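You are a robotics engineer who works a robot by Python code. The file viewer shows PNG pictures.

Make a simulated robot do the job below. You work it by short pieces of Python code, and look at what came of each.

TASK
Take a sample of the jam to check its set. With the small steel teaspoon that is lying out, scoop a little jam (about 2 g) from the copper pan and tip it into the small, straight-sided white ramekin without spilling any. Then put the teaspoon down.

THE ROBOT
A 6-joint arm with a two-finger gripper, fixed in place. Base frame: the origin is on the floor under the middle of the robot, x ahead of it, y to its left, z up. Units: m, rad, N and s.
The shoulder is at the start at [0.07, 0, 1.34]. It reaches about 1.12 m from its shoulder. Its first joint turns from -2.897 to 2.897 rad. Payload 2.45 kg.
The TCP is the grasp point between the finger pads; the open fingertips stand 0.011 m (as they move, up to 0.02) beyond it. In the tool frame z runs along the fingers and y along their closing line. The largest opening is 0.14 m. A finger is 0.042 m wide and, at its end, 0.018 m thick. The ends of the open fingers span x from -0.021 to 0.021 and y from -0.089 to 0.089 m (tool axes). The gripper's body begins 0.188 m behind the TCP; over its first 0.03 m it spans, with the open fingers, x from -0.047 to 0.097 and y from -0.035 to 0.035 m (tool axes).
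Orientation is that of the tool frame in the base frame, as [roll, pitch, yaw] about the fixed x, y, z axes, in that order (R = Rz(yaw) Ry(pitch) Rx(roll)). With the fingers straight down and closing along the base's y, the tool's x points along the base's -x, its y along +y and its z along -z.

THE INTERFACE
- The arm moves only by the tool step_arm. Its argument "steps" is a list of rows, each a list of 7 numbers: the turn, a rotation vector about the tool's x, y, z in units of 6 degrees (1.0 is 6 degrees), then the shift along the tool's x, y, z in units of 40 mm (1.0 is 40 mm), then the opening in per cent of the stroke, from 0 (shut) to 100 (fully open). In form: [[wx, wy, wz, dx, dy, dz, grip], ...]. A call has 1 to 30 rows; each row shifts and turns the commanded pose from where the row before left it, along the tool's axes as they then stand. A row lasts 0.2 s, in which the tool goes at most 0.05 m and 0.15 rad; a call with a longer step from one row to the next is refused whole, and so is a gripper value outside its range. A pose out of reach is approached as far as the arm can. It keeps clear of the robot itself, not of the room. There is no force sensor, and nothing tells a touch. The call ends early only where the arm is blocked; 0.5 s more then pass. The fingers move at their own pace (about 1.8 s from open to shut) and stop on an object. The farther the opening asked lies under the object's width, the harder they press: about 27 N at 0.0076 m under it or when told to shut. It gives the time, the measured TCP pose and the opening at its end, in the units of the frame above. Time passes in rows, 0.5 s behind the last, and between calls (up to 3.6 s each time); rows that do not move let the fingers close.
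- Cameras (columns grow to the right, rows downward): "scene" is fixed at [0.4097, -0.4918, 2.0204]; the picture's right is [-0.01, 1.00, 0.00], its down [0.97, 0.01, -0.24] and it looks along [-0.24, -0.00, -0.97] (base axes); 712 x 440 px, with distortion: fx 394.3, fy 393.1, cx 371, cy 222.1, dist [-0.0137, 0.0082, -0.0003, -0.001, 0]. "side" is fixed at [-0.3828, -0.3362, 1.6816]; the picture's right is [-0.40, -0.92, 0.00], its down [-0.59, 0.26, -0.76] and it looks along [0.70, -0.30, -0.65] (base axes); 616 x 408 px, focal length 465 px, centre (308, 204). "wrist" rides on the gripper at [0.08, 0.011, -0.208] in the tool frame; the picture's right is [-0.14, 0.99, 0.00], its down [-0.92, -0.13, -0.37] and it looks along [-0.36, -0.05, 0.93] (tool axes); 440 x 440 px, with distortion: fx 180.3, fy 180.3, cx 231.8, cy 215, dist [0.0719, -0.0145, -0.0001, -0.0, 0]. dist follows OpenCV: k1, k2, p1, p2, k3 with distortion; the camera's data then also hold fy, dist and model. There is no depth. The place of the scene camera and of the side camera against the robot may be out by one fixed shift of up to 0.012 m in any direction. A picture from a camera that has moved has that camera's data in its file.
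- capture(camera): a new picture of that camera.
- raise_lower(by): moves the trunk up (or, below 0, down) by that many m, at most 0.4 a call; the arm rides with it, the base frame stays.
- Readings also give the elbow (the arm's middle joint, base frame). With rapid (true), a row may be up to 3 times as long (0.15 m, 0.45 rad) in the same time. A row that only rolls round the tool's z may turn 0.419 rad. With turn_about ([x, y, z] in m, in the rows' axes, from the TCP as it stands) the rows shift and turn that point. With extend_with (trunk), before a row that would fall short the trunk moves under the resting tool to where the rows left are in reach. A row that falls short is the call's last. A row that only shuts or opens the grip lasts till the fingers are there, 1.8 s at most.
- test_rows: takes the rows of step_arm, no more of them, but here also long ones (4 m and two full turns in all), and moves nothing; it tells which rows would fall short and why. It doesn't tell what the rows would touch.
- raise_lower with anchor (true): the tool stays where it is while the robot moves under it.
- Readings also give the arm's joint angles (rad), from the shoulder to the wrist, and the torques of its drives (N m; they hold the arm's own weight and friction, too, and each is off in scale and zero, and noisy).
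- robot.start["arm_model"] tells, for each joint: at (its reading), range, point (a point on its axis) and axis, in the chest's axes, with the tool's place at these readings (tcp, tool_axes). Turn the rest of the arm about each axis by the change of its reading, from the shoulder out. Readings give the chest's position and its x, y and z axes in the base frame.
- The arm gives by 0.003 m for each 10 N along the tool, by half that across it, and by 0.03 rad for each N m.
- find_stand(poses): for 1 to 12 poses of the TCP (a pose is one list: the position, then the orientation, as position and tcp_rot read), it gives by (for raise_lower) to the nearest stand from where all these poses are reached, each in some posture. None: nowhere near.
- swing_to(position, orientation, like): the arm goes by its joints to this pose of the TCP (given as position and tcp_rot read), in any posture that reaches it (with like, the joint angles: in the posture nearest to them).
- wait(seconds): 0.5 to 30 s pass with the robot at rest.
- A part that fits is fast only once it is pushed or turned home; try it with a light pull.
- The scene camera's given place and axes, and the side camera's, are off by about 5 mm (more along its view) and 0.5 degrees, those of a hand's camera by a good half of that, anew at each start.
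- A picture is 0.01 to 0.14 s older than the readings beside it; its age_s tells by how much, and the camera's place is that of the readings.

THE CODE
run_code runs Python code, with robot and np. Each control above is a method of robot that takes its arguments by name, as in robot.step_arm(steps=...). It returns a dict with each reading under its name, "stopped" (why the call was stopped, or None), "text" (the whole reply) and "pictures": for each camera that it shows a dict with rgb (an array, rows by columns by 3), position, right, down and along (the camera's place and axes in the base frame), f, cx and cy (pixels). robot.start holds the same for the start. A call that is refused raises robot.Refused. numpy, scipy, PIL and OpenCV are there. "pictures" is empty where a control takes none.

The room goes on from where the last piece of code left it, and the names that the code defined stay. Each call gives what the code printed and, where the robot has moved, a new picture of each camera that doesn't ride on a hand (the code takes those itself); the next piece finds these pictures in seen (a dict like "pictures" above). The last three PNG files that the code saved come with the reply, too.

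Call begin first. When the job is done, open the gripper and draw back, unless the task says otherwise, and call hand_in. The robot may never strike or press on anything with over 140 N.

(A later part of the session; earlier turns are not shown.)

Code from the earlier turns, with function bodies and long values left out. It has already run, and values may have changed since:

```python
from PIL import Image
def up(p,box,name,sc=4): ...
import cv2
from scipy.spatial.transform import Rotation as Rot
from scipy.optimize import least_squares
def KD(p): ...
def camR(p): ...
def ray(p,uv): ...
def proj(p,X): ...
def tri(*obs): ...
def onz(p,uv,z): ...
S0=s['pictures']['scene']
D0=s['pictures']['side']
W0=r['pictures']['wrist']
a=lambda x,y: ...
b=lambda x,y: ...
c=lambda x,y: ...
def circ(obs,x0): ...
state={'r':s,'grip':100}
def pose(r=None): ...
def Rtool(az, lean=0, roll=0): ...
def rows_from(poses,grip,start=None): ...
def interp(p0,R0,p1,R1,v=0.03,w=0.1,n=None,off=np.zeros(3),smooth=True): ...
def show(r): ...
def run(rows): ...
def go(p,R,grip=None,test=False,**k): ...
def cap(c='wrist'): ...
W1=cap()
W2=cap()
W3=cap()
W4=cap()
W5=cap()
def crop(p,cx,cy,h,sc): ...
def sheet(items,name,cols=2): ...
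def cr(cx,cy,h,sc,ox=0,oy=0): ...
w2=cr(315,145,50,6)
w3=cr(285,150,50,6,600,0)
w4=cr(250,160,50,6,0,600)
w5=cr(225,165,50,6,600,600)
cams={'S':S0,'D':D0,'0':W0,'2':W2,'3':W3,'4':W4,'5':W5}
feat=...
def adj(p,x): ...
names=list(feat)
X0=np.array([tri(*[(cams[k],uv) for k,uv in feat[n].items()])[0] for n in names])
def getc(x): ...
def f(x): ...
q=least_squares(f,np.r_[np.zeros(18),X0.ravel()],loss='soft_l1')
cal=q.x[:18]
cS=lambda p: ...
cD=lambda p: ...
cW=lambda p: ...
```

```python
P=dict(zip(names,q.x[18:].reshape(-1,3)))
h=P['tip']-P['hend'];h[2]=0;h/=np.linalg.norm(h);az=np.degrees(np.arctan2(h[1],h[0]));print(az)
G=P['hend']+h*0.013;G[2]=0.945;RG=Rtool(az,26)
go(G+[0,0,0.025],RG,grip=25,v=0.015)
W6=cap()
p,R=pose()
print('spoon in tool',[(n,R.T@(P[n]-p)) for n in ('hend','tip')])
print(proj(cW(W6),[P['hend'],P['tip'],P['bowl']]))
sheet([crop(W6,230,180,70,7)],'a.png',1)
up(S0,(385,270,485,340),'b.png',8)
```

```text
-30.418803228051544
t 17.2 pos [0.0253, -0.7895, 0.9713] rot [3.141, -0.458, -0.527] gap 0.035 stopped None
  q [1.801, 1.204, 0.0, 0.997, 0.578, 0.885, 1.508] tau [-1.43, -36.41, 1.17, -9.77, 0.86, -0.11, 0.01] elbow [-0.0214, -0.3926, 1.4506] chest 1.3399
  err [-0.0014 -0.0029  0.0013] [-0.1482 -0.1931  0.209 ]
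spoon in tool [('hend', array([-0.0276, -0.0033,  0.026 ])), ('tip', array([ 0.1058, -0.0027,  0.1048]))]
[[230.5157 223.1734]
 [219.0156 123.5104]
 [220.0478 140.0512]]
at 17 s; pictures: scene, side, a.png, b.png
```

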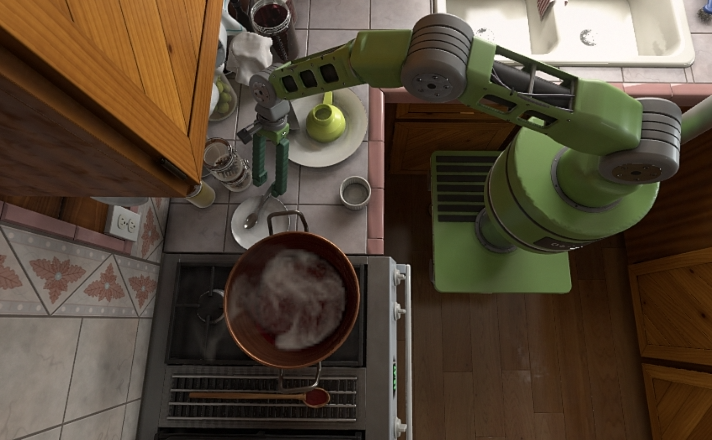

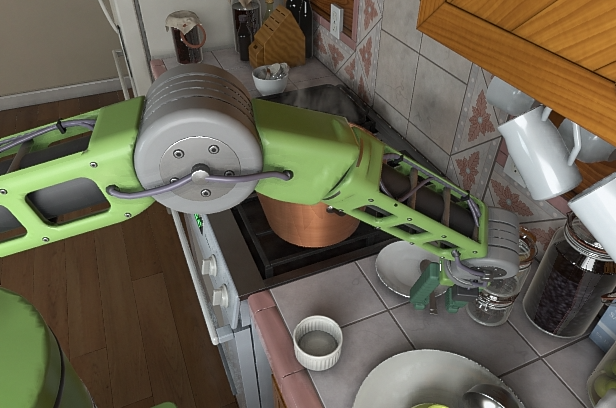

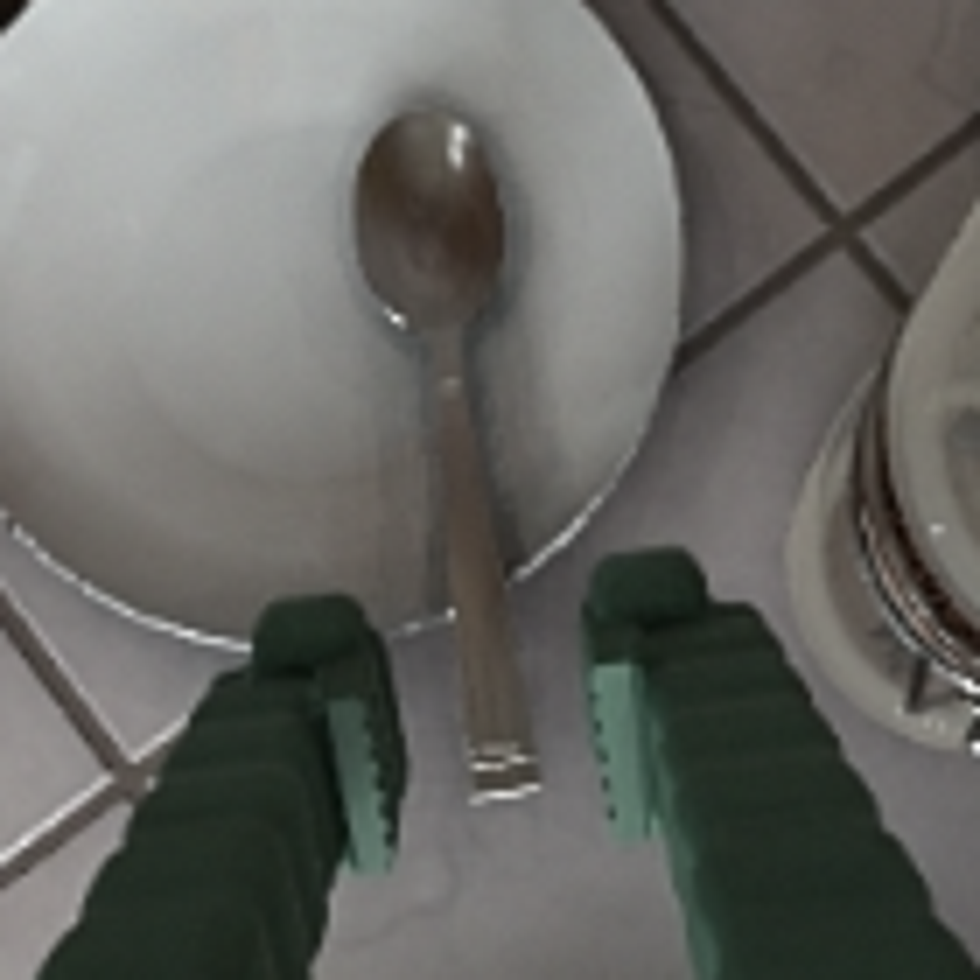

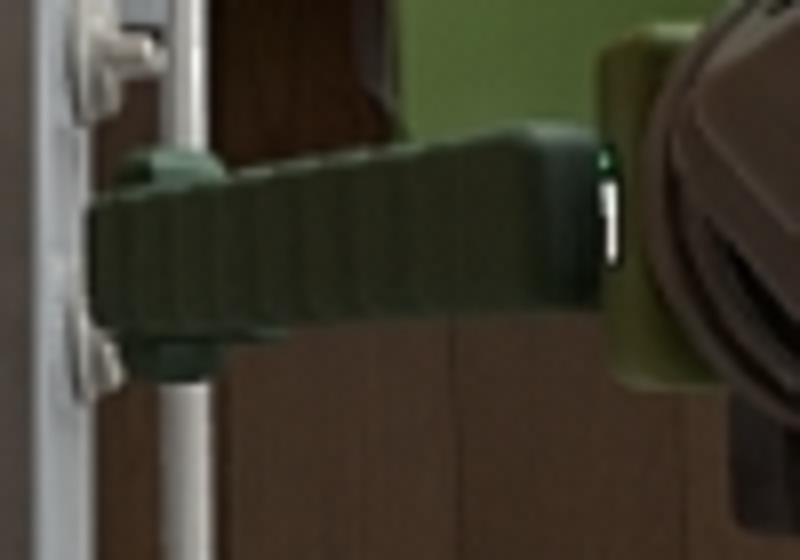

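```python
G2=G+RG[:,1]*0.001
go(G2+[0,0,0.001],RG,grip=22,v=0.008)
W7=cap()
p,R=pose()
print('spoon in tool',[(n,R.T@(P[n]-p)) for n in ('hend','tip')])
print(proj(cW(W7),[P['hend'],P['tip'],P['bowl']]))
sheet([crop(W7,230,175,70,7)],'a.png',1)
sheet([crop(cap('scene'),268,195,40,8),crop(cap('side'),435,300,40,8)],'b.png')
```

```text
t 18.4 pos [0.0265, -0.7866, 0.9453] rot [3.137, -0.45, -0.535] gap 0.0306 stopped None
  q [1.796, 1.236, 0.0, 1.0, 0.585, 0.846, 1.499] tau [-1.07, -35.67, 0.77, -9.7, 0.86, -0.07, 0.07] elbow [-0.0216, -0.398, 1.4397] chest 1.3399
  err [ 0.0003  0.0009 -0.0007] [-0.0937  0.3071 -0.3493]
spoon in tool [('hend', array([-0.0157, -0.0001,  0.003 ])), ('tip', array([ 0.1183, -0.0011,  0.0807]))]
[[231.1805 222.2167]
 [217.5371 112.3124]
 [218.8375 130.5786]]
at 18 s; pictures: scene, side, a.png, b.png
```

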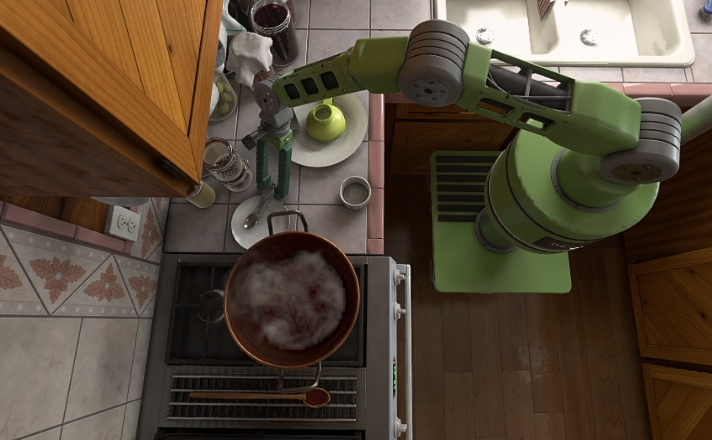

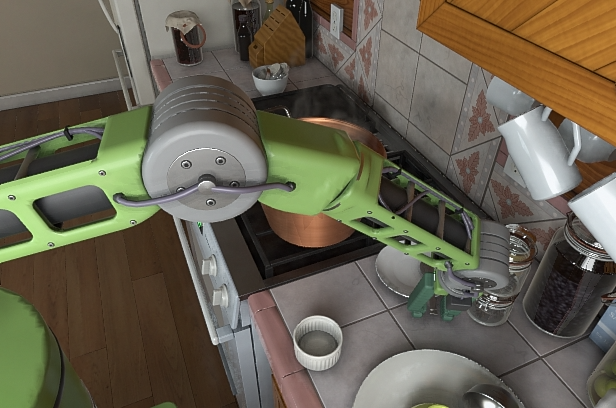

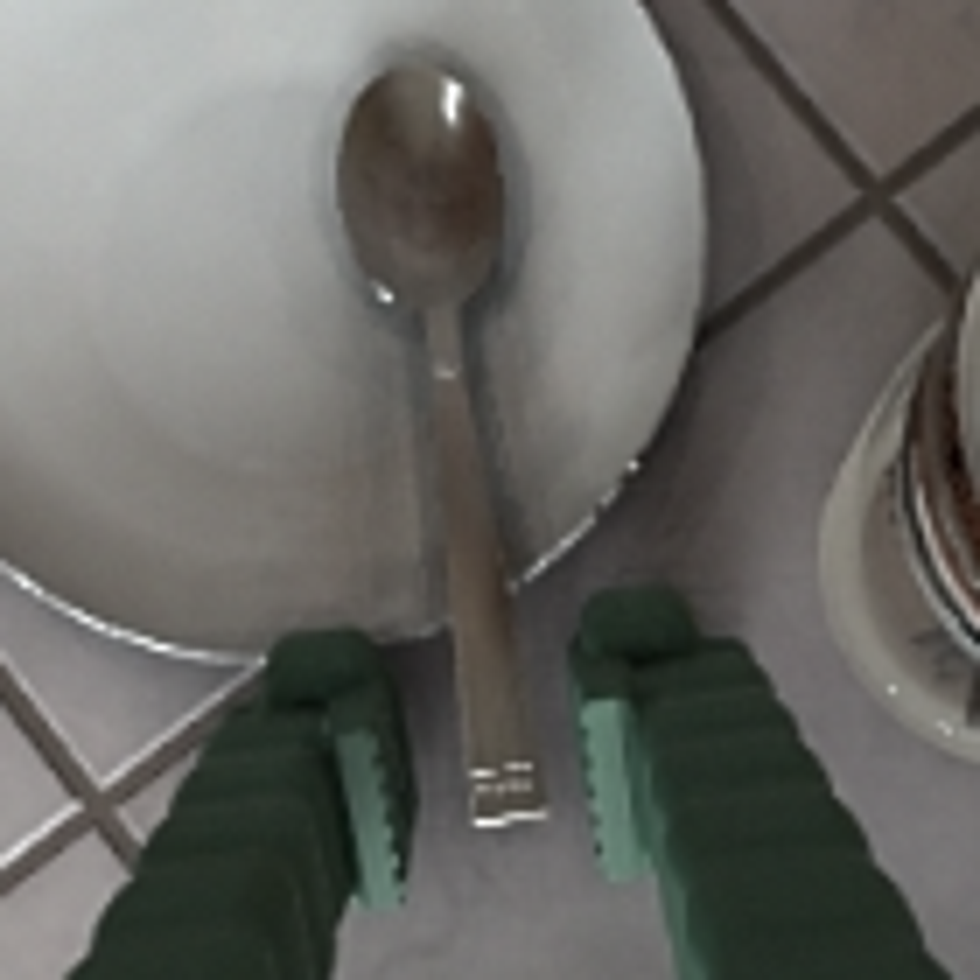

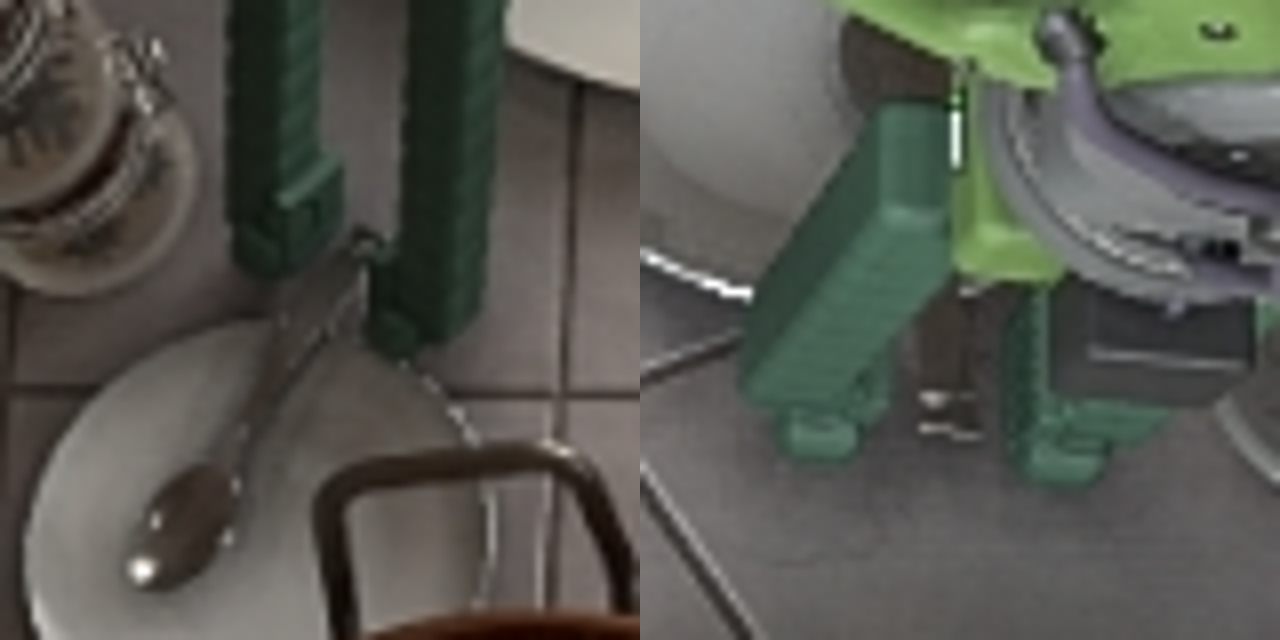

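```python
run([[0,0,0,0,0.001/0.04,0,22],[0,0,0,0,0,0,22]])
run([[0,0,0,0,0,0,12],[0,0,0,0,0,0,0],[0,0,0,0,0,0,0],[0,0,0,0,0,0,0]])
W8=cap();Pg=pose()
sheet([crop(W7,230,175,70,5),crop(W8,230,175,70,5)],'a.png')
```

```text
t 18.9 pos [0.0247, -0.7866, 0.9466] rot [3.137, -0.45, -0.535] gap 0.0306 stopped None
  q [1.798, 1.239, 0.0, 0.993, 0.583, 0.852, 1.501] tau [-1.21, -35.3, 0.96, -10.62, 0.74, 0.03, 0.06] elbow [-0.0218, -0.3943, 1.4363] chest 1.3399
t 20.7 pos [0.0246, -0.7866, 0.9465] rot [3.137, -0.45, -0.535] gap 0.0146 stopped None
  q [1.798, 1.239, 0.0, 0.991, 0.583, 0.852, 1.501] tau [-1.06, -35.52, 1.13, -9.33, 0.78, -0.01, 0.08] elbow [-0.0218, -0.3943, 1.4363] chest 1.3399
at 21 s; pictures: scene, side, a.png
```

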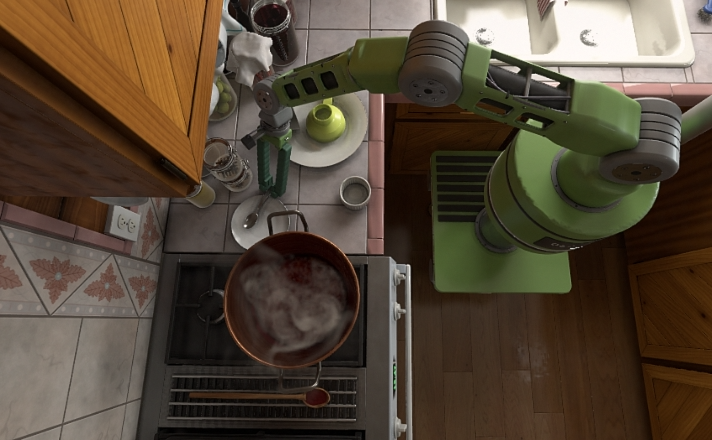

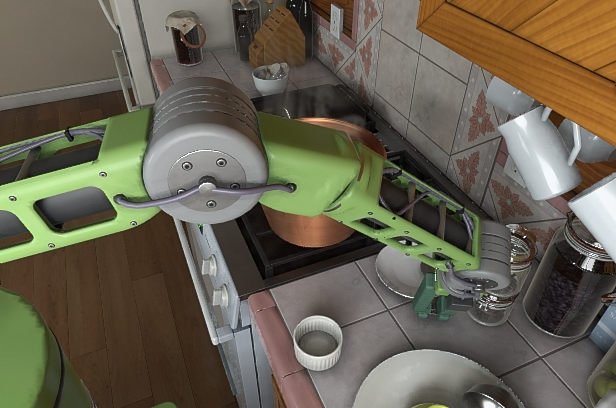

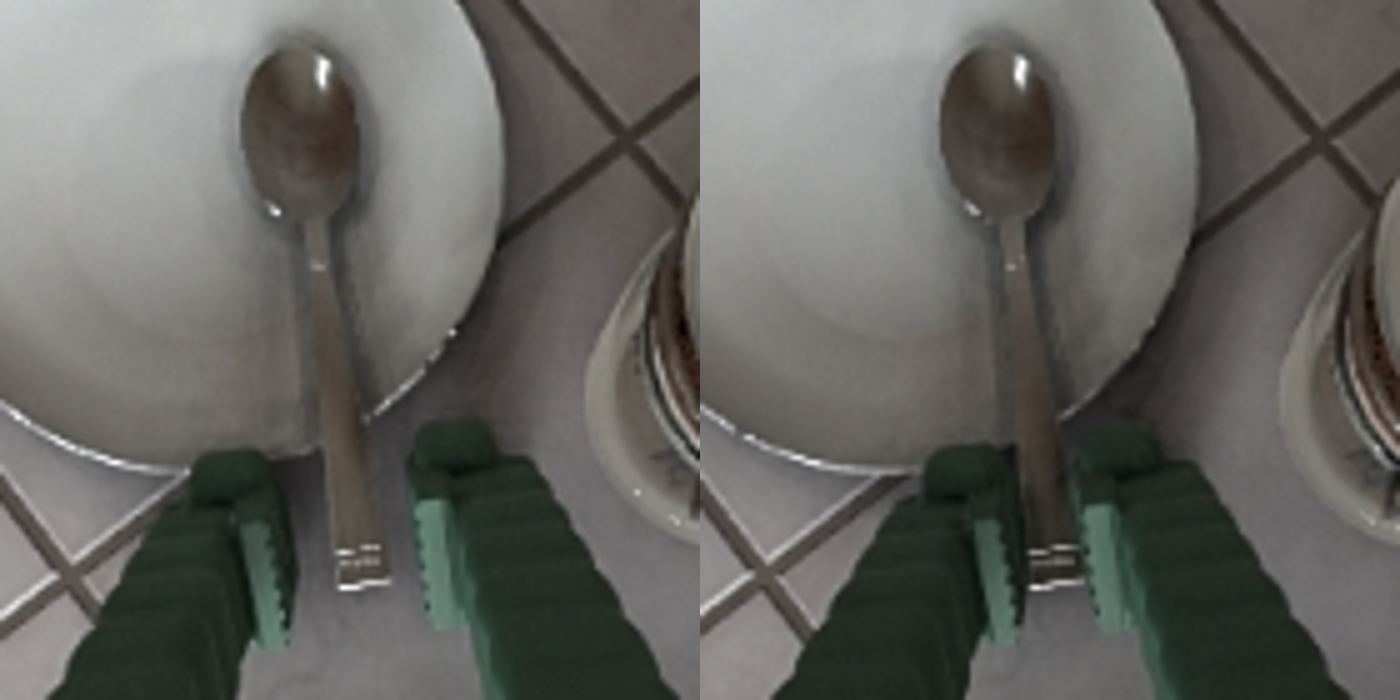

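```python
p,R=pose()
go(p+[0,0,0.04],R,v=0.01)
W9=cap()
sheet([crop(W8,230,175,70,5),crop(W9,230,175,70,5)],'a.png')
```

```text
t 22.4 pos [0.0259, -0.7872, 0.986] rot [3.139, -0.449, -0.534] gap 0.0146 stopped None
  q [1.794, 1.169, 0.0, 1.023, 0.564, 0.883, 1.532] tau [-0.7, -35.39, 1.24, -10.43, 0.77, -0.08, 0.15] elbow [-0.0184, -0.3893, 1.4652] chest 1.3399
  err [ 0.0013 -0.0006 -0.0005] [ 0.118  -0.0033  0.1071]
at 22 s; pictures: scene, side, a.png
```

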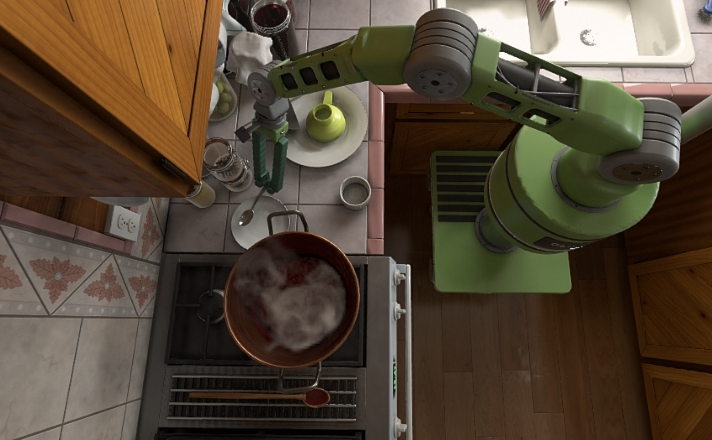

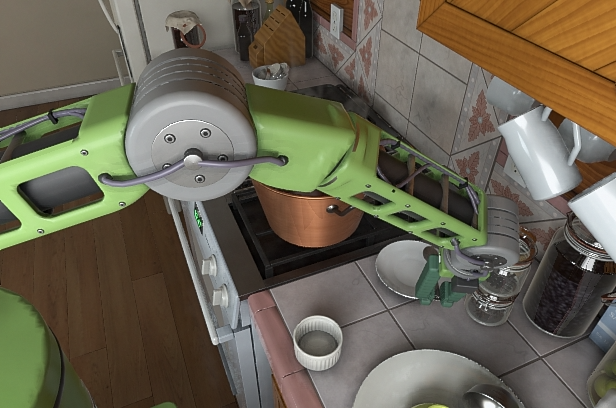

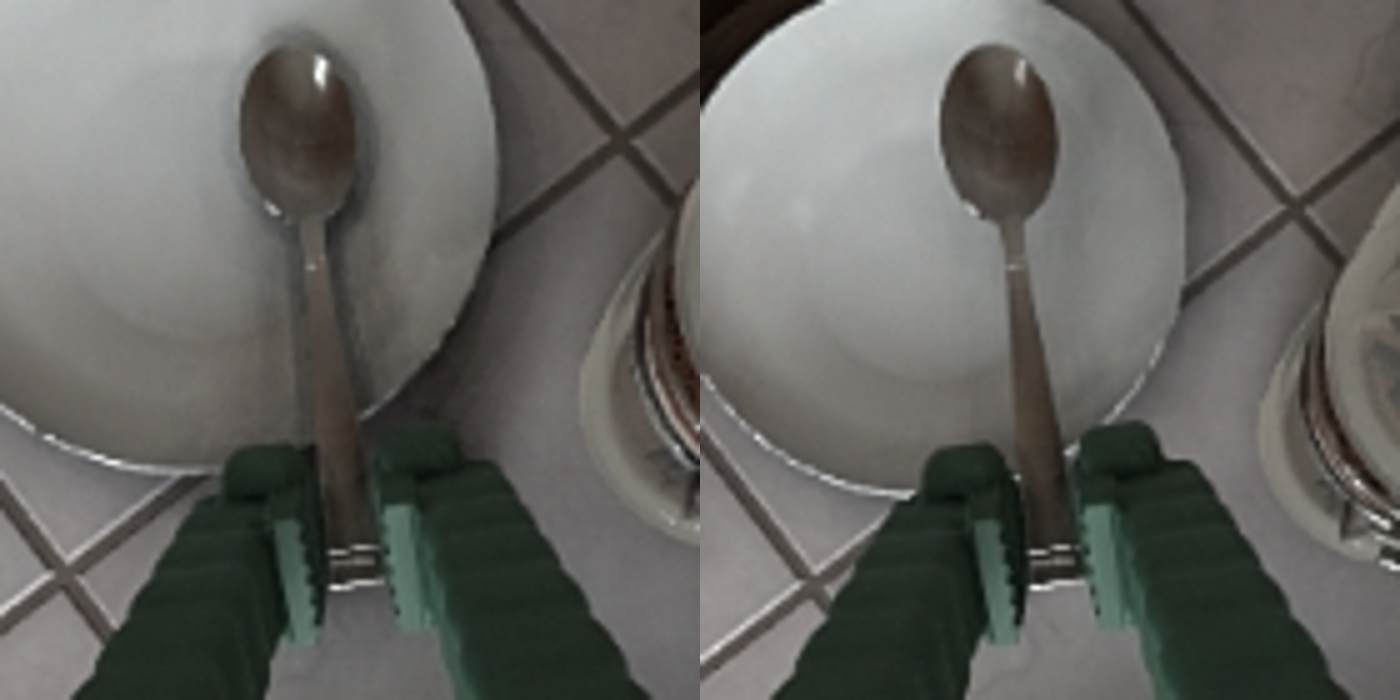

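```python
pg,Rg=Pg
SP={n:Rg.T@(P[n]-pg) for n in ('hend','tip','bowl','neck')};print(SP)
pan=circ([(cS(S0),[a(*q) for q in [(97,610),(370,326),(639,590),(360,872)]]),(cD(D0),[b(*q) for q in [(46,200),(300,63),(548,205),(300,345)]]),(cW(W0),[c(*q) for q in [(34,320),(130,231),(210,490)]]),(cW(W2),[c(*q) for q in [(190,20),(205,110),(430,284),(630,60),(280,228),(590,190)]]),(cW(W3),[c(*q) for q in [(220,220),(60,152),(430,105),(465,10)]])],[0.3,-0.7,1.1,0.14]);print('pan rim',pan)
ram=circ([(cS(S0),[a(*q) for q in [(559,166),(621,104),(684,166),(621,228)]]),(cD(D0),[b(*q) for q in [(222,830),(308,754),(394,826),(308,899)]]),(cW(W1),[c(*q) for q in [(469,440),(502,407),(535,440),(503,473)]]),(cW(W5),[c(*q) for q in [(145,598),(205,526),(200,653),(268,575)]])],[0.1,-0.5,.95,0.04]);print('ram',ram)
print('handle corners',tri((cS(S0),a(278,262)),(cW(W2),c(627,215)),(cW(W3),c(478,137)),(cW(W4),c(225,35))),tri((cS(S0),a(398,250)),(cW(W2),c(550,290)),(cW(W4),c(95,155))))
print('pan bottom',circ([(cD(D0),[b(*q) for q in [(300,517),(190,487),(400,490)]]),(cW(W3),[c(*q) for q in [(335,284),(395,265)]]),(cW(W4),[c(*q) for q in [(215,288),(326,180),(295,250)]]),(cW(W5),[c(*q) for q in [(130,311),(262,180),(225,268)]])],[0.35,-0.67,.96,0.1]))
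go(np.array([-0.02,-0.66,1.05]),RG,v=0.03)
go(np.array([-0.02,-0.52,1.25]),RG,v=0.04)
```

```text
{'hend': array([-0.0147, -0.0011,  0.0048]), 'tip': array([ 0.1193, -0.002 ,  0.0825]), 'bowl': array([ 0.0961, -0.0032,  0.0683]), 'neck': array([ 0.063 , -0.002 ,  0.0471])}
pan rim (array([ 0.3485, -0.6741,  1.1277,  0.1497]), np.float64(0.005814285382199136))
ram (array([ 0.0448, -0.5484,  0.9596,  0.0445]), np.float64(0.0034180462683665175))
handle corners (array([ 0.1683, -0.7335,  1.1355]), [array([0.4, 0.6]), array([-0.1,  1.9]), array([ 0.3, -1.8]), array([ 1. , -1.2])]) (array([ 0.1611, -0.6665,  1.1338]), [array([-0.2,  1.2]), array([ 2.5, -0.6]), array([-3.3,  4.4])])
pan bottom (array([ 0.3429, -0.6749,  0.9609,  0.1049]), np.float64(0.0014765071750797998))
t 24.4 pos [-0.0187, -0.6607, 1.0499] rot [3.136, -0.45, -0.529] gap 0.0146 stopped None
  q [1.913, 0.827, 0.0, 1.564, 0.66, 0.77, 1.272] tau [-1.53, -30.01, 1.54, -8.92, 0.64, 0.16, 0.01] elbow [-0.0422, -0.3133, 1.5918] chest 1.3399
  err [ 0.0013 -0.0007 -0.0001] [-0.1391  0.3329 -0.0306]
t 26.9 pos [-0.0247, -0.5191, 1.2486] rot [-3.14, -0.454, -0.527] gap 0.0146 stopped None
  q [2.021, 0.298, 0.0, 1.885, 0.548, 0.997, 1.335] tau [-1.06, -21.01, 1.14, -9.97, 0.93, 0.09, -0.06] elbow [-0.0022, -0.1461, 1.7254] chest 1.3399
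  err [-0.0047  0.0009 -0.0014] [ 0.0646 -0.052   0.2639]
at 27 s; pictures: scene, side
```

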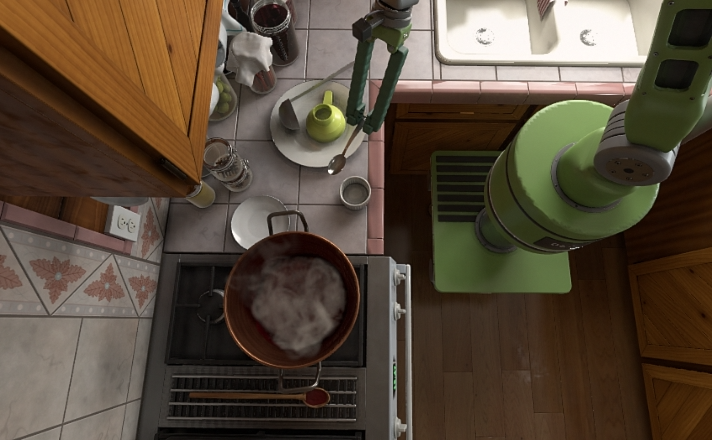

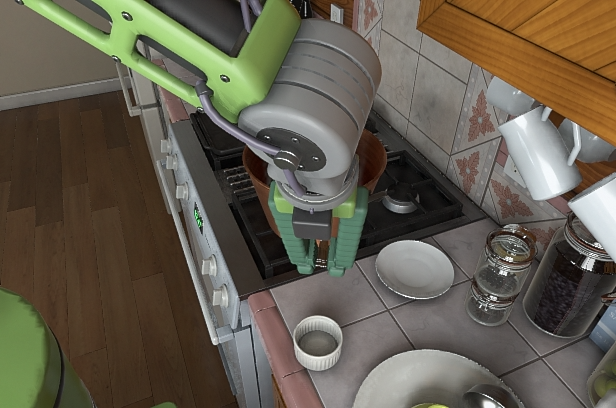

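```python
go(np.array([0.0,-0.45,1.36]),Rtool(15,0),v=0.04,w=0.14)
Dc=cD(D0);hh=-Dc['right'];upv=-Dc['down']
l=np.radians(-10)
x=np.cos(l)*hh+np.sin(l)*upv;z=np.sin(l)*hh-np.cos(l)*upv;RV=np.c_[x,np.cross(z,x),z]
U,_,Vt=np.linalg.svd(RV);RV=U@Vt
bw=Dc['position']+Dc['along']*0.40+Dc['right']*-0.06+Dc['down']*0.0
pv=bw-RV@SP['bowl']
# turn so that tool y lies along the line of sight to the bowl
los=(bw-Dc['position']);los/=np.linalg.norm(los);yy=RV[:,1]*np.sign(RV[:,1]@los)
RV=Rot.align_vectors([los],[yy])[0].as_matrix()@RV;pv=bw-RV@SP['bowl']
print(pv,'wrist',pv-0.32*RV[:,2],'bowl',bw)
go(pv,RV,v=0.04,w=0.14,test=True)
```

```text
t 29.3 pos [0.0008, -0.4491, 1.3595] rot [-3.139, 0.0, 0.259] gap 0.0146 stopped None
  q [1.724, 0.086, 0.0, 1.775, 0.002, 1.285, 1.161] tau [-1.51, -15.7, 0.57, -11.97, 0.37, -0.04, 0.11] elbow [0.0557, -0.0749, 1.7528] chest 1.3399
  err [ 0.0008  0.0009 -0.0005] [ 0.1435  0.0382 -0.1604]
[-0.0568 -0.5087  1.4717] wrist [ 0.1469 -0.5364  1.7169] bowl [-0.0853 -0.4079  1.4176]
every row is in reach
at 29 s; pictures: scene, side
```

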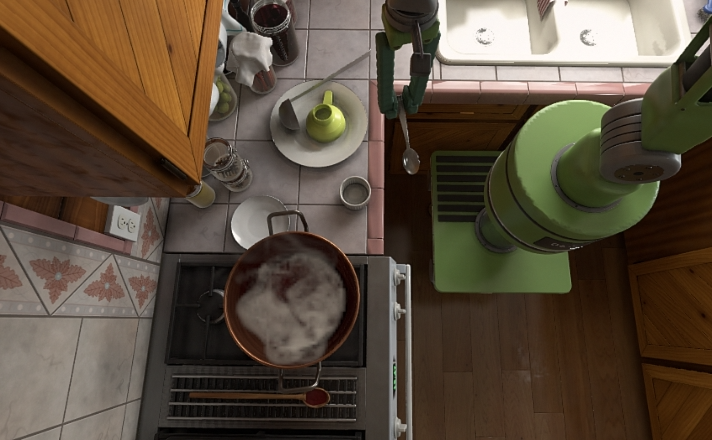

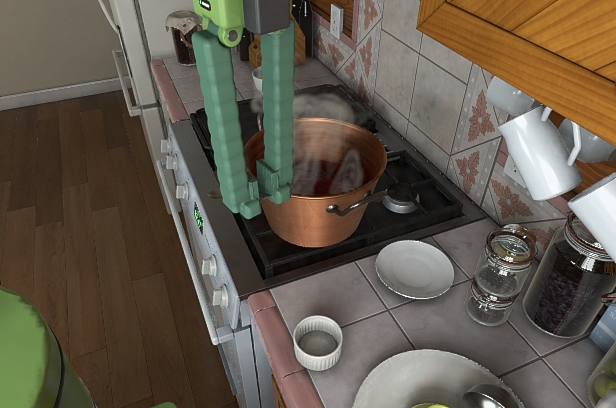

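```python
go(pv,RV,v=0.04,w=0.12)
D3=cap('side');W10=cap();S3=cap('scene');Pv=pose()
p,R=Pv
print(proj(cD(D3),[p+R@SP[n] for n in SP]))
up(D3,(190,110,400,250),'a.png',6)
sheet([crop(W9,230,175,70,5),crop(W10,230,175,70,5)],'b.png')
```

```text
t 32.9 pos [-0.0574, -0.5086, 1.4718] rot [-2.447, 0.042, 1.388] gap 0.0146 stopped None
  q [1.429, 0.283, 0.0, 1.419, -0.668, 1.642, 0.36] tau [-1.64, -20.29, 1.57, -11.36, -0.89, 0.27, 0.06] elbow [0.0901, -0.1533, 1.7278] chest 1.3399
  err [-0.0006  0.0001  0.0001] [-0.1771 -0.0968 -0.0573]
[[349.1095 112.8592]
 [214.38   225.4224]
 [238.4553 204.4078]
 [271.9004 173.8026]]
at 33 s; pictures: scene, side, a.png, b.png
```

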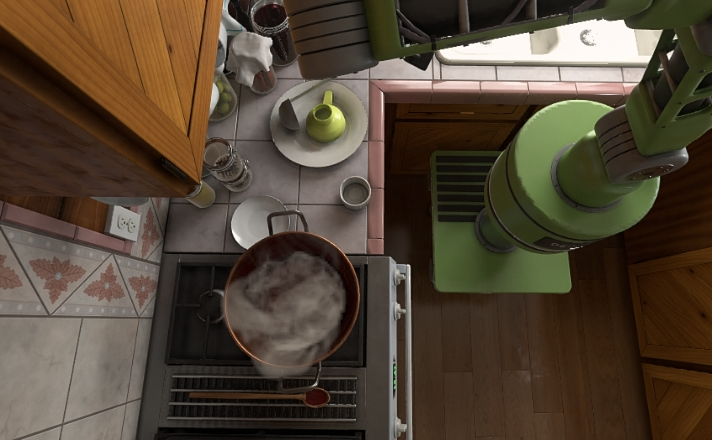

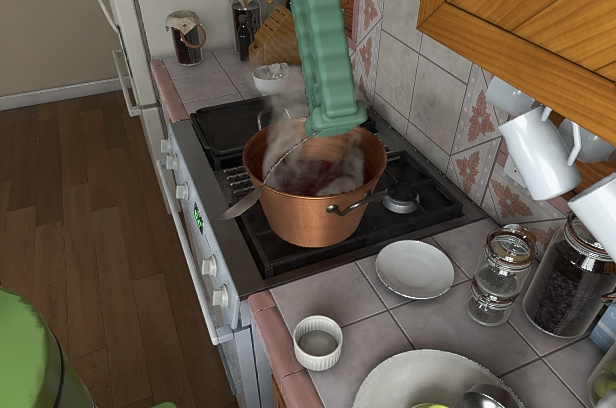

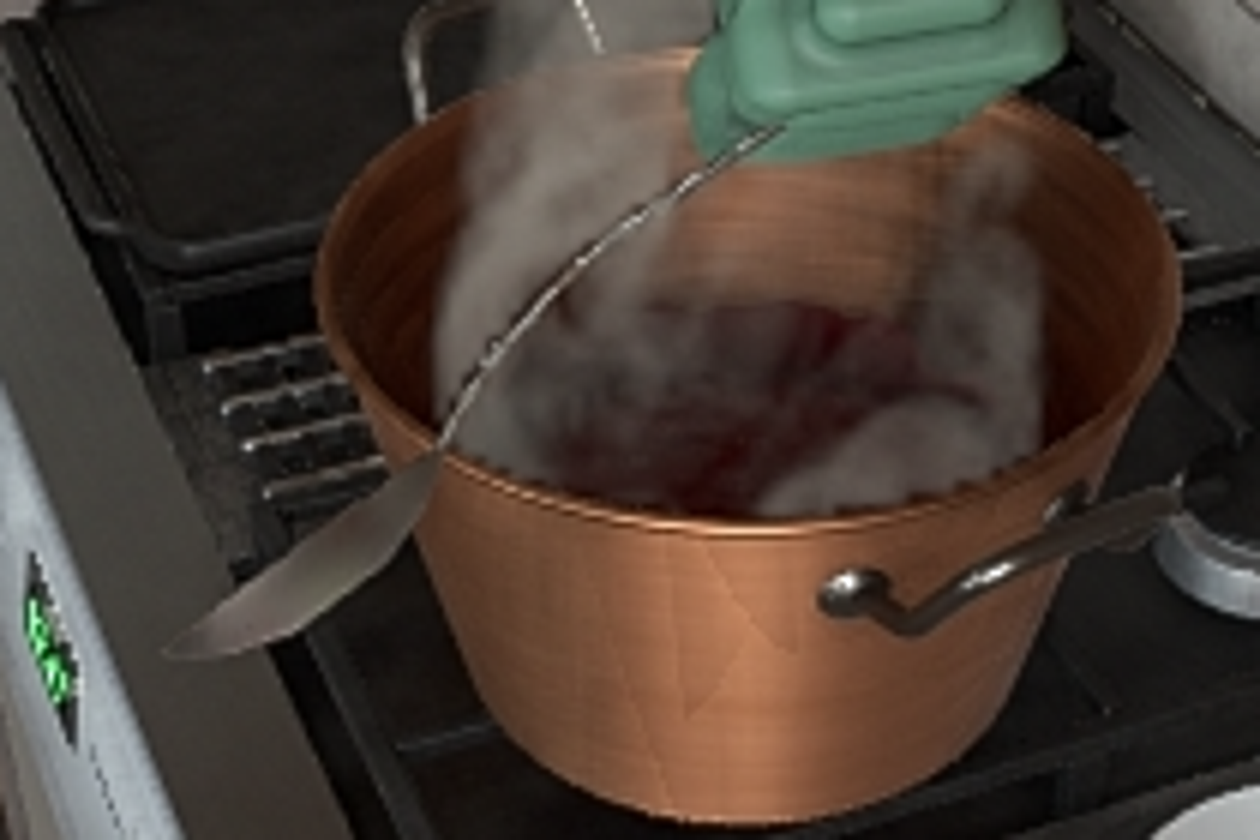

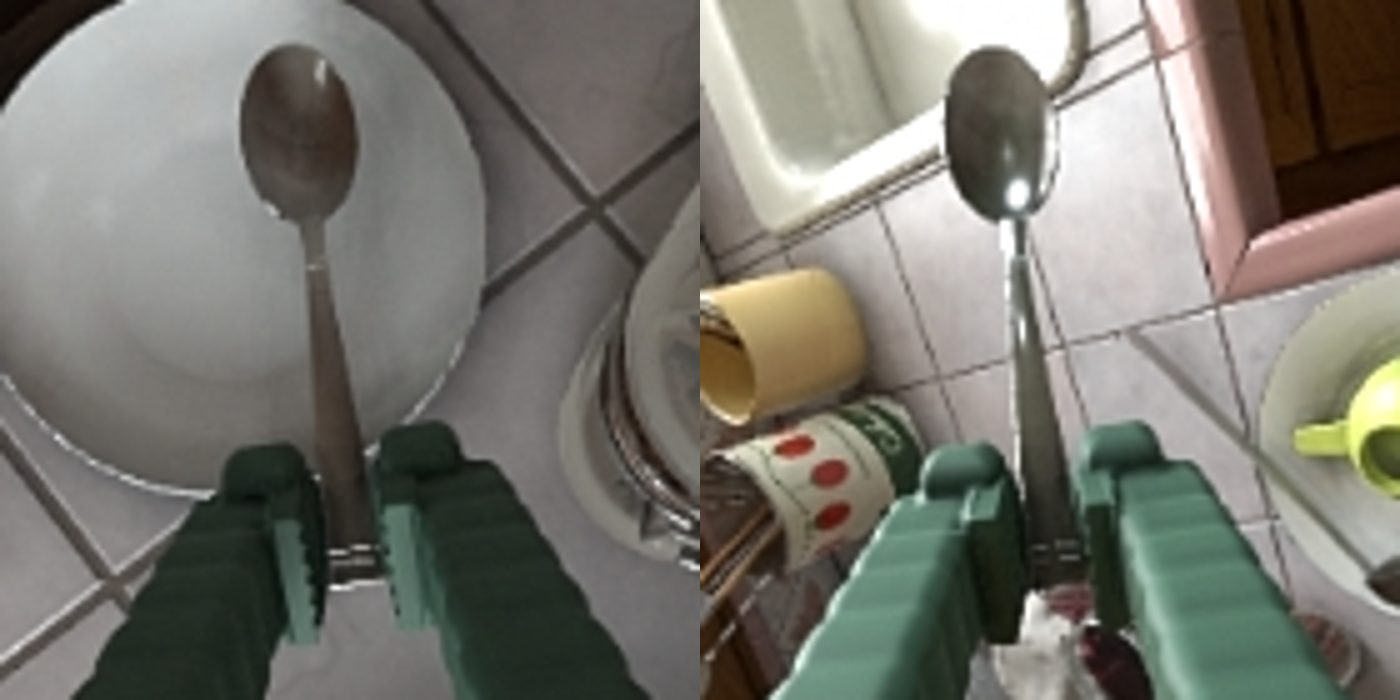

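```python
p,R=Pv;Dc=cD(D3)
def ontool(cam,uv,p,R,y=-0.001):
    o,d=ray(cam,uv);o=R.T@(o-p);d=R.T@d;return o+d*(y-o[1])/d[1]
e=lambda x,y:(190+x/6-.5,110+y/6-.5)
prof={k:ontool(Dc,e(*v),p,R) for k,v in dict(tip=(162,653),back=(440,450),rimmid=(305,545),b1=(230,657),b2=(300,632),b3=(380,570),b4=(420,515),neck=(490,355),h1=(600,250),h2=(780,128),ftip1=(760,165),ftip2=(930,140)).items()}
for k,v in prof.items():print(k,v)
d=prof['tip']-prof['back'];print('len',np.linalg.norm(d),'angle',np.degrees(np.arctan2(d[2],d[0])))
u=d/np.linalg.norm(d);n=np.array([-u[2],0,u[0]])
for k in prof: print(k,round((prof[k]-prof['back'])@u,4),round((prof[k]-prof['back'])@n,4))
# jam level: far edge of jam on the cone wall
def cone_r(z): return 0.103+(z-0.961)/(1.128-0.961)*(0.145-0.103)
def wallhit(cam,uv):
    o,d=ray(cam,uv);ts=np.arange(0.05,2,0.0005);X=o+ts[:,None]*d
    ins=(np.hypot(X[:,0]-0.346,X[:,1]+0.674)<cone_r(X[:,2]))&(X[:,2]<1.128)
    i=np.where(ins)[0];return X[i[-1]] if len(i) else None
print(wallhit(Dc,e(800,303)),wallhit(Dc,e(700,305)),wallhit(Dc,e(900,325)))
print(wallhit(cS(S0),a(420,420)),wallhit(cS(S0),a(540,470)),wallhit(cS(S0),a(585,580)))
up(S3,(215,220,375,380),'a.png',6)
```

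```text
tip [ 0.1165 -0.001   0.0768]
back [ 0.0723 -0.001   0.0549]
rimmid [ 0.0939 -0.001   0.0651]
b1 [ 0.1072 -0.001   0.0791]
b2 [ 0.0968 -0.001   0.0773]
b3 [ 0.0839 -0.001   0.0705]
b4 [ 0.0768 -0.001   0.0637]
neck [ 0.0628 -0.001   0.0425]
h1 [ 0.0442 -0.001   0.03  ]
h2 [ 0.0146 -0.001   0.0165]
ftip1 [ 0.0186 -0.001   0.0214]
ftip2 [-0.0075 -0.001   0.0217]
len 0.04931910221467643 angle 26.378357224237163
tip 0.0493 -0.0
back 0.0 0.0
rimmid 0.0238 -0.0004
b1 0.042 0.0062
b2 0.0318 0.0093
b3 0.0173 0.0089
b4 0.0079 0.0059
neck -0.0141 -0.0068
h1 -0.0363 -0.0098
h2 -0.0687 -0.0088
ftip1 -0.063 -0.0061
ftip2 -0.0862 0.0057
[ 0.445  -0.742   1.0301] [ 0.4618 -0.7054  1.0285] [ 0.4154 -0.7722  1.0302]
[ 0.2344 -0.672   0.996 ] [ 0.2672 -0.5919  1.0041] [ 0.3364 -0.561   1.0025]
at 33 s; pictures: a.png
```

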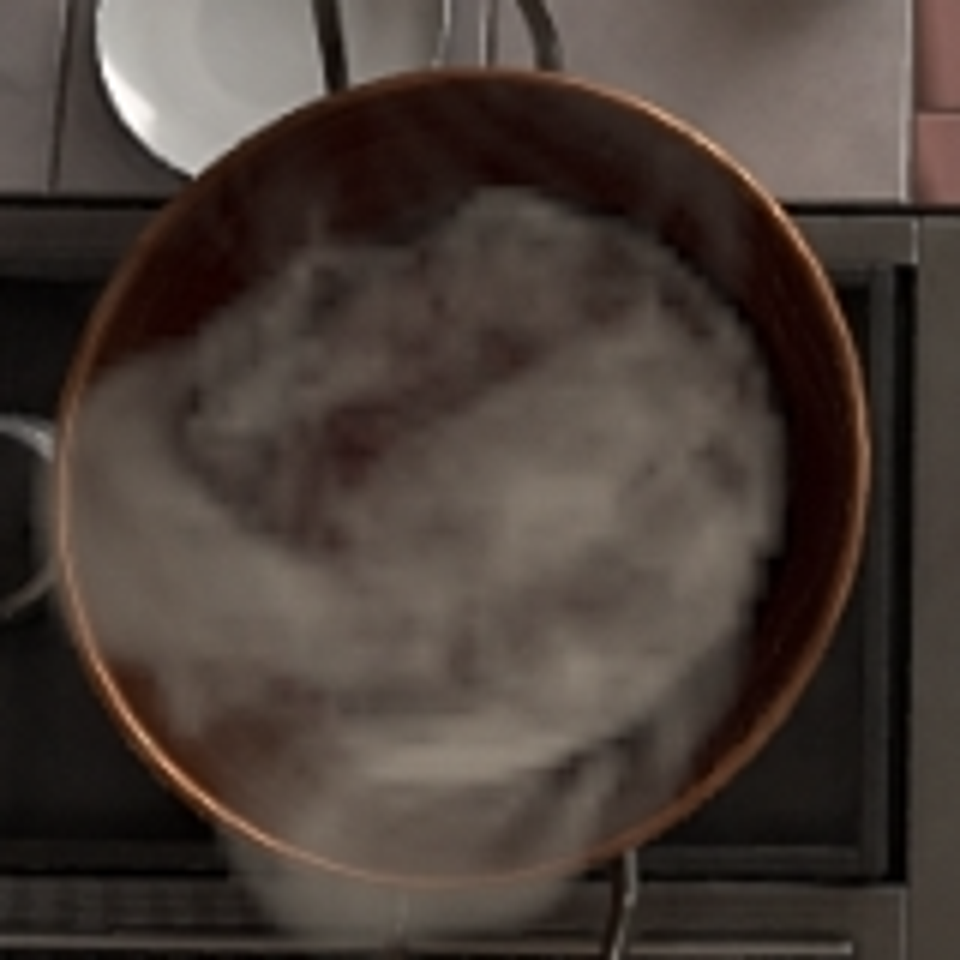

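```python
L0=26.4
B=np.array([0.0945,-0.002,0.066])   # bowl rim centre in tool
TIP=np.array([0.117,-0.002,0.077])
def gob(b,R,off=B,**k): return go(np.array(b)-R@off,R,off=off,**k)
go(np.array([0.10,-0.48,1.36]),Rtool(10,10),v=0.04,w=0.12)
PC=np.array([0.346,-0.674])
hs=np.array([np.cos(np.radians(-30)),np.sin(np.radians(-30)),0])
gob(np.r_[PC,1.19]+hs*0.04,Rtool(-30,L0-15),v=0.04,w=0.12)
def nosteam(cams_,n=8,dt=0.7):
    out={c_:[] for c_ in cams_}
    for i in range(n):
        for c_ in cams_: out[c_].append(cap(c_))
        state['r']=robot.wait(seconds=dt)
    res={}
    for c_ in cams_:
        st=np.stack([q_['rgb'] for q_ in out[c_]]);g=np.stack([cv2.GaussianBlur(q_[:,:,1:].astype(np.float32).sum(2),(0,0),1) for q_ in st])
        i=g.argmin(0);d=dict(out[c_][-1]);d['rgb']=np.take_along_axis(st,i[None,:,:,None],0)[0];res[c_]=d
    return res
def gam(im,g=0.6): return (255*(im/255.)**g).astype(np.uint8)
N=nosteam(['wrist','side','scene'],10)
up(gam(N['wrist']['rgb']),None,'a.png',2.2)
up(gam(N['side']['rgb']),(230,100,400,250),'b.png',6)
up(gam(N['scene']['rgb']),(215,220,375,380),'c.png',6)
```

```text
t 36.9 pos [0.101, -0.4803, 1.3616] rot [3.135, -0.177, 0.177] gap 0.0146 stopped None
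  q [1.621, 0.169, 0.0, 1.682, 0.178, 1.33, 1.297] tau [-1.71, -16.98, 1.47, -10.88, 0.41, 0.06, 0.17] elbow [0.0634, -0.1086, 1.7424] chest 1.3399
  err [ 0.001  -0.0003  0.0016] [-0.3415 -0.2042  0.0753]
t 39.7 pos [0.2896, -0.642, 1.236] rot [-3.138, -0.202, -0.518] gap 0.0146 stopped None
  q [1.311, 0.59, 0.0, 1.389, 0.168, 1.03, 2.274] tau [-0.73, -27.63, 1.72, -11.11, 0.5, -0.32, 0.04] elbow [0.1371, -0.2551, 1.6672] chest 1.3399
  err [ 0.0015  0.0009 -0.    ] [ 0.0885 -0.2511  0.3618]
at 47 s; pictures: scene, side, a.png, b.png, c.png
```

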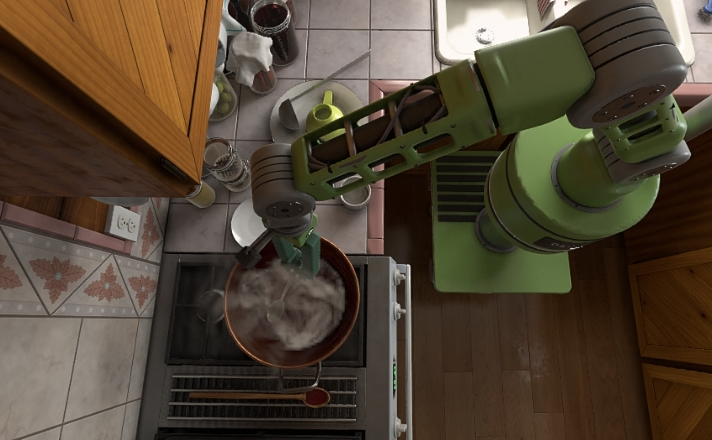

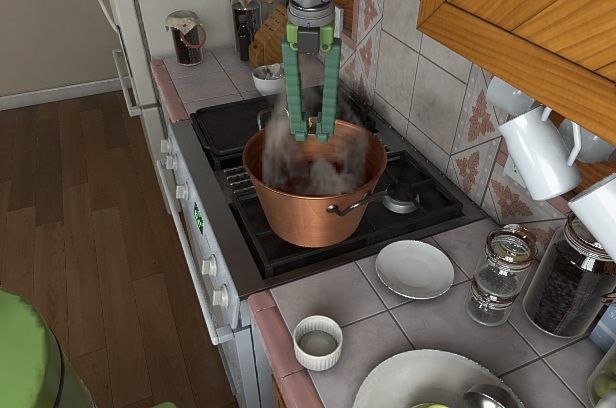

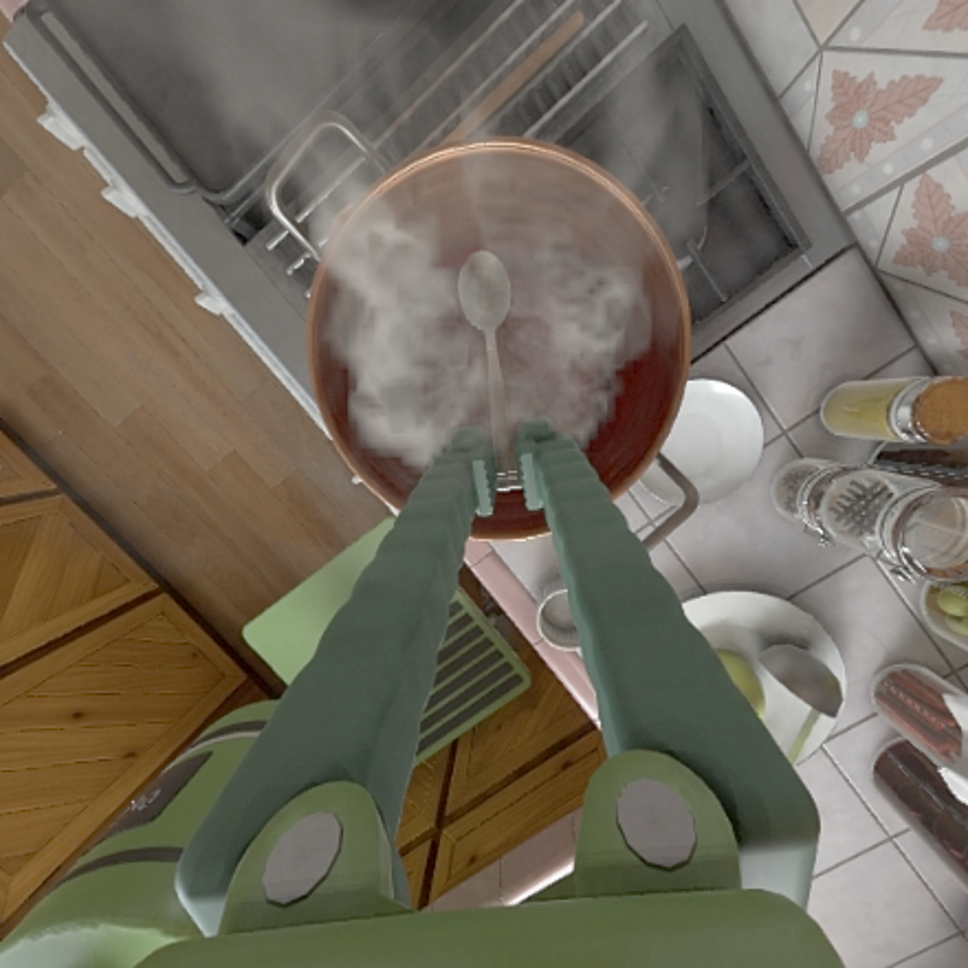

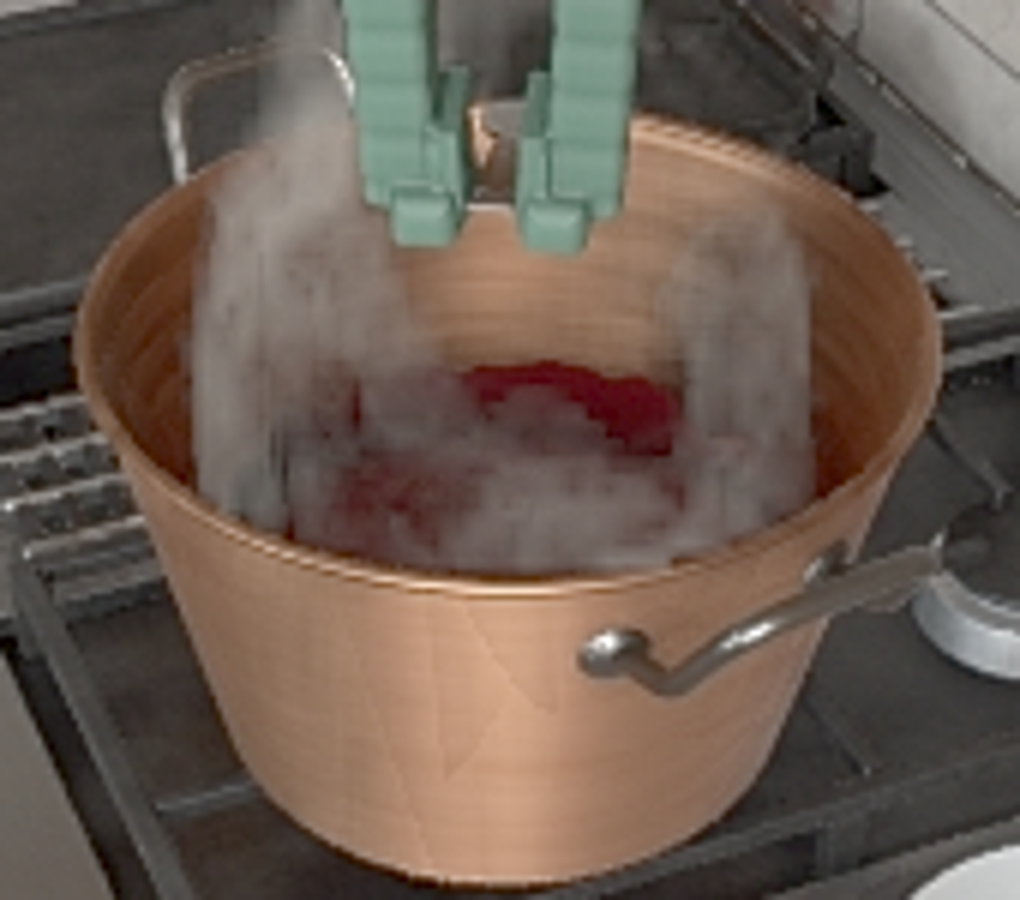

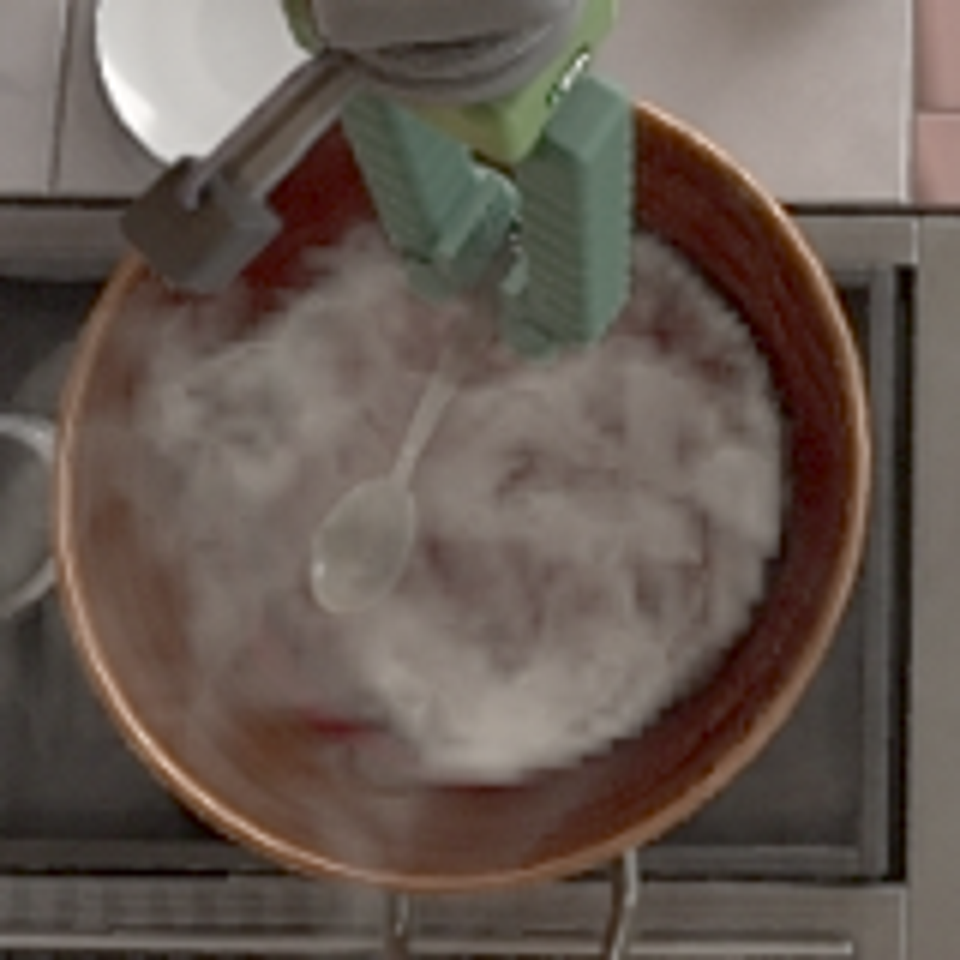

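```python
def overlay(cam,box,sc,curves,g=0.55):
    im=np.array(Image.fromarray(gam(cam['rgb'],g)).crop(box).resize((int((box[2]-box[0])*sc),int((box[3]-box[1])*sc)),Image.BICUBIC))
    for X,col in curves:
        for u in (proj(cam,X)+.5-box[:2])*sc:
            if np.all(np.abs(u)<1e4): cv2.circle(im,(int(u[0]),int(u[1])),1,col,-1)
    return Image.fromarray(im)
t=np.linspace(0,2*np.pi,60)
ring=lambda c_,r_,z:np.c_[c_[0]+r_*np.cos(t),c_[1]+r_*np.sin(t),z+0*t]
cv=[(ring(PC,0.147,1.128),(255,255,255))]+[(ring(PC,cone_r(z),z),col) for z,col in [(1.0,(0,255,0)),(1.015,(0,255,255)),(1.03,(255,255,0))]]
sheet([overlay(cW(W0),(10,100,180,270),4,cv),overlay(cW(W2),(120,0,290,170),4,cv),overlay(cW(W1),(120,0,290,170),4,cv),overlay(cW(W3),(50,0,220,170),4,cv)],'a.png')
sheet([overlay(cS(S0),(215,220,375,380),4,cv),overlay(cD(N['side']),(235,100,395,260),4,cv),overlay(cD(D0),(235,100,395,260),4,cv),overlay(cD(D3),(235,100,395,260),4,cv)],'b.png')
```

```text
at 47 s; pictures: a.png, b.png
```

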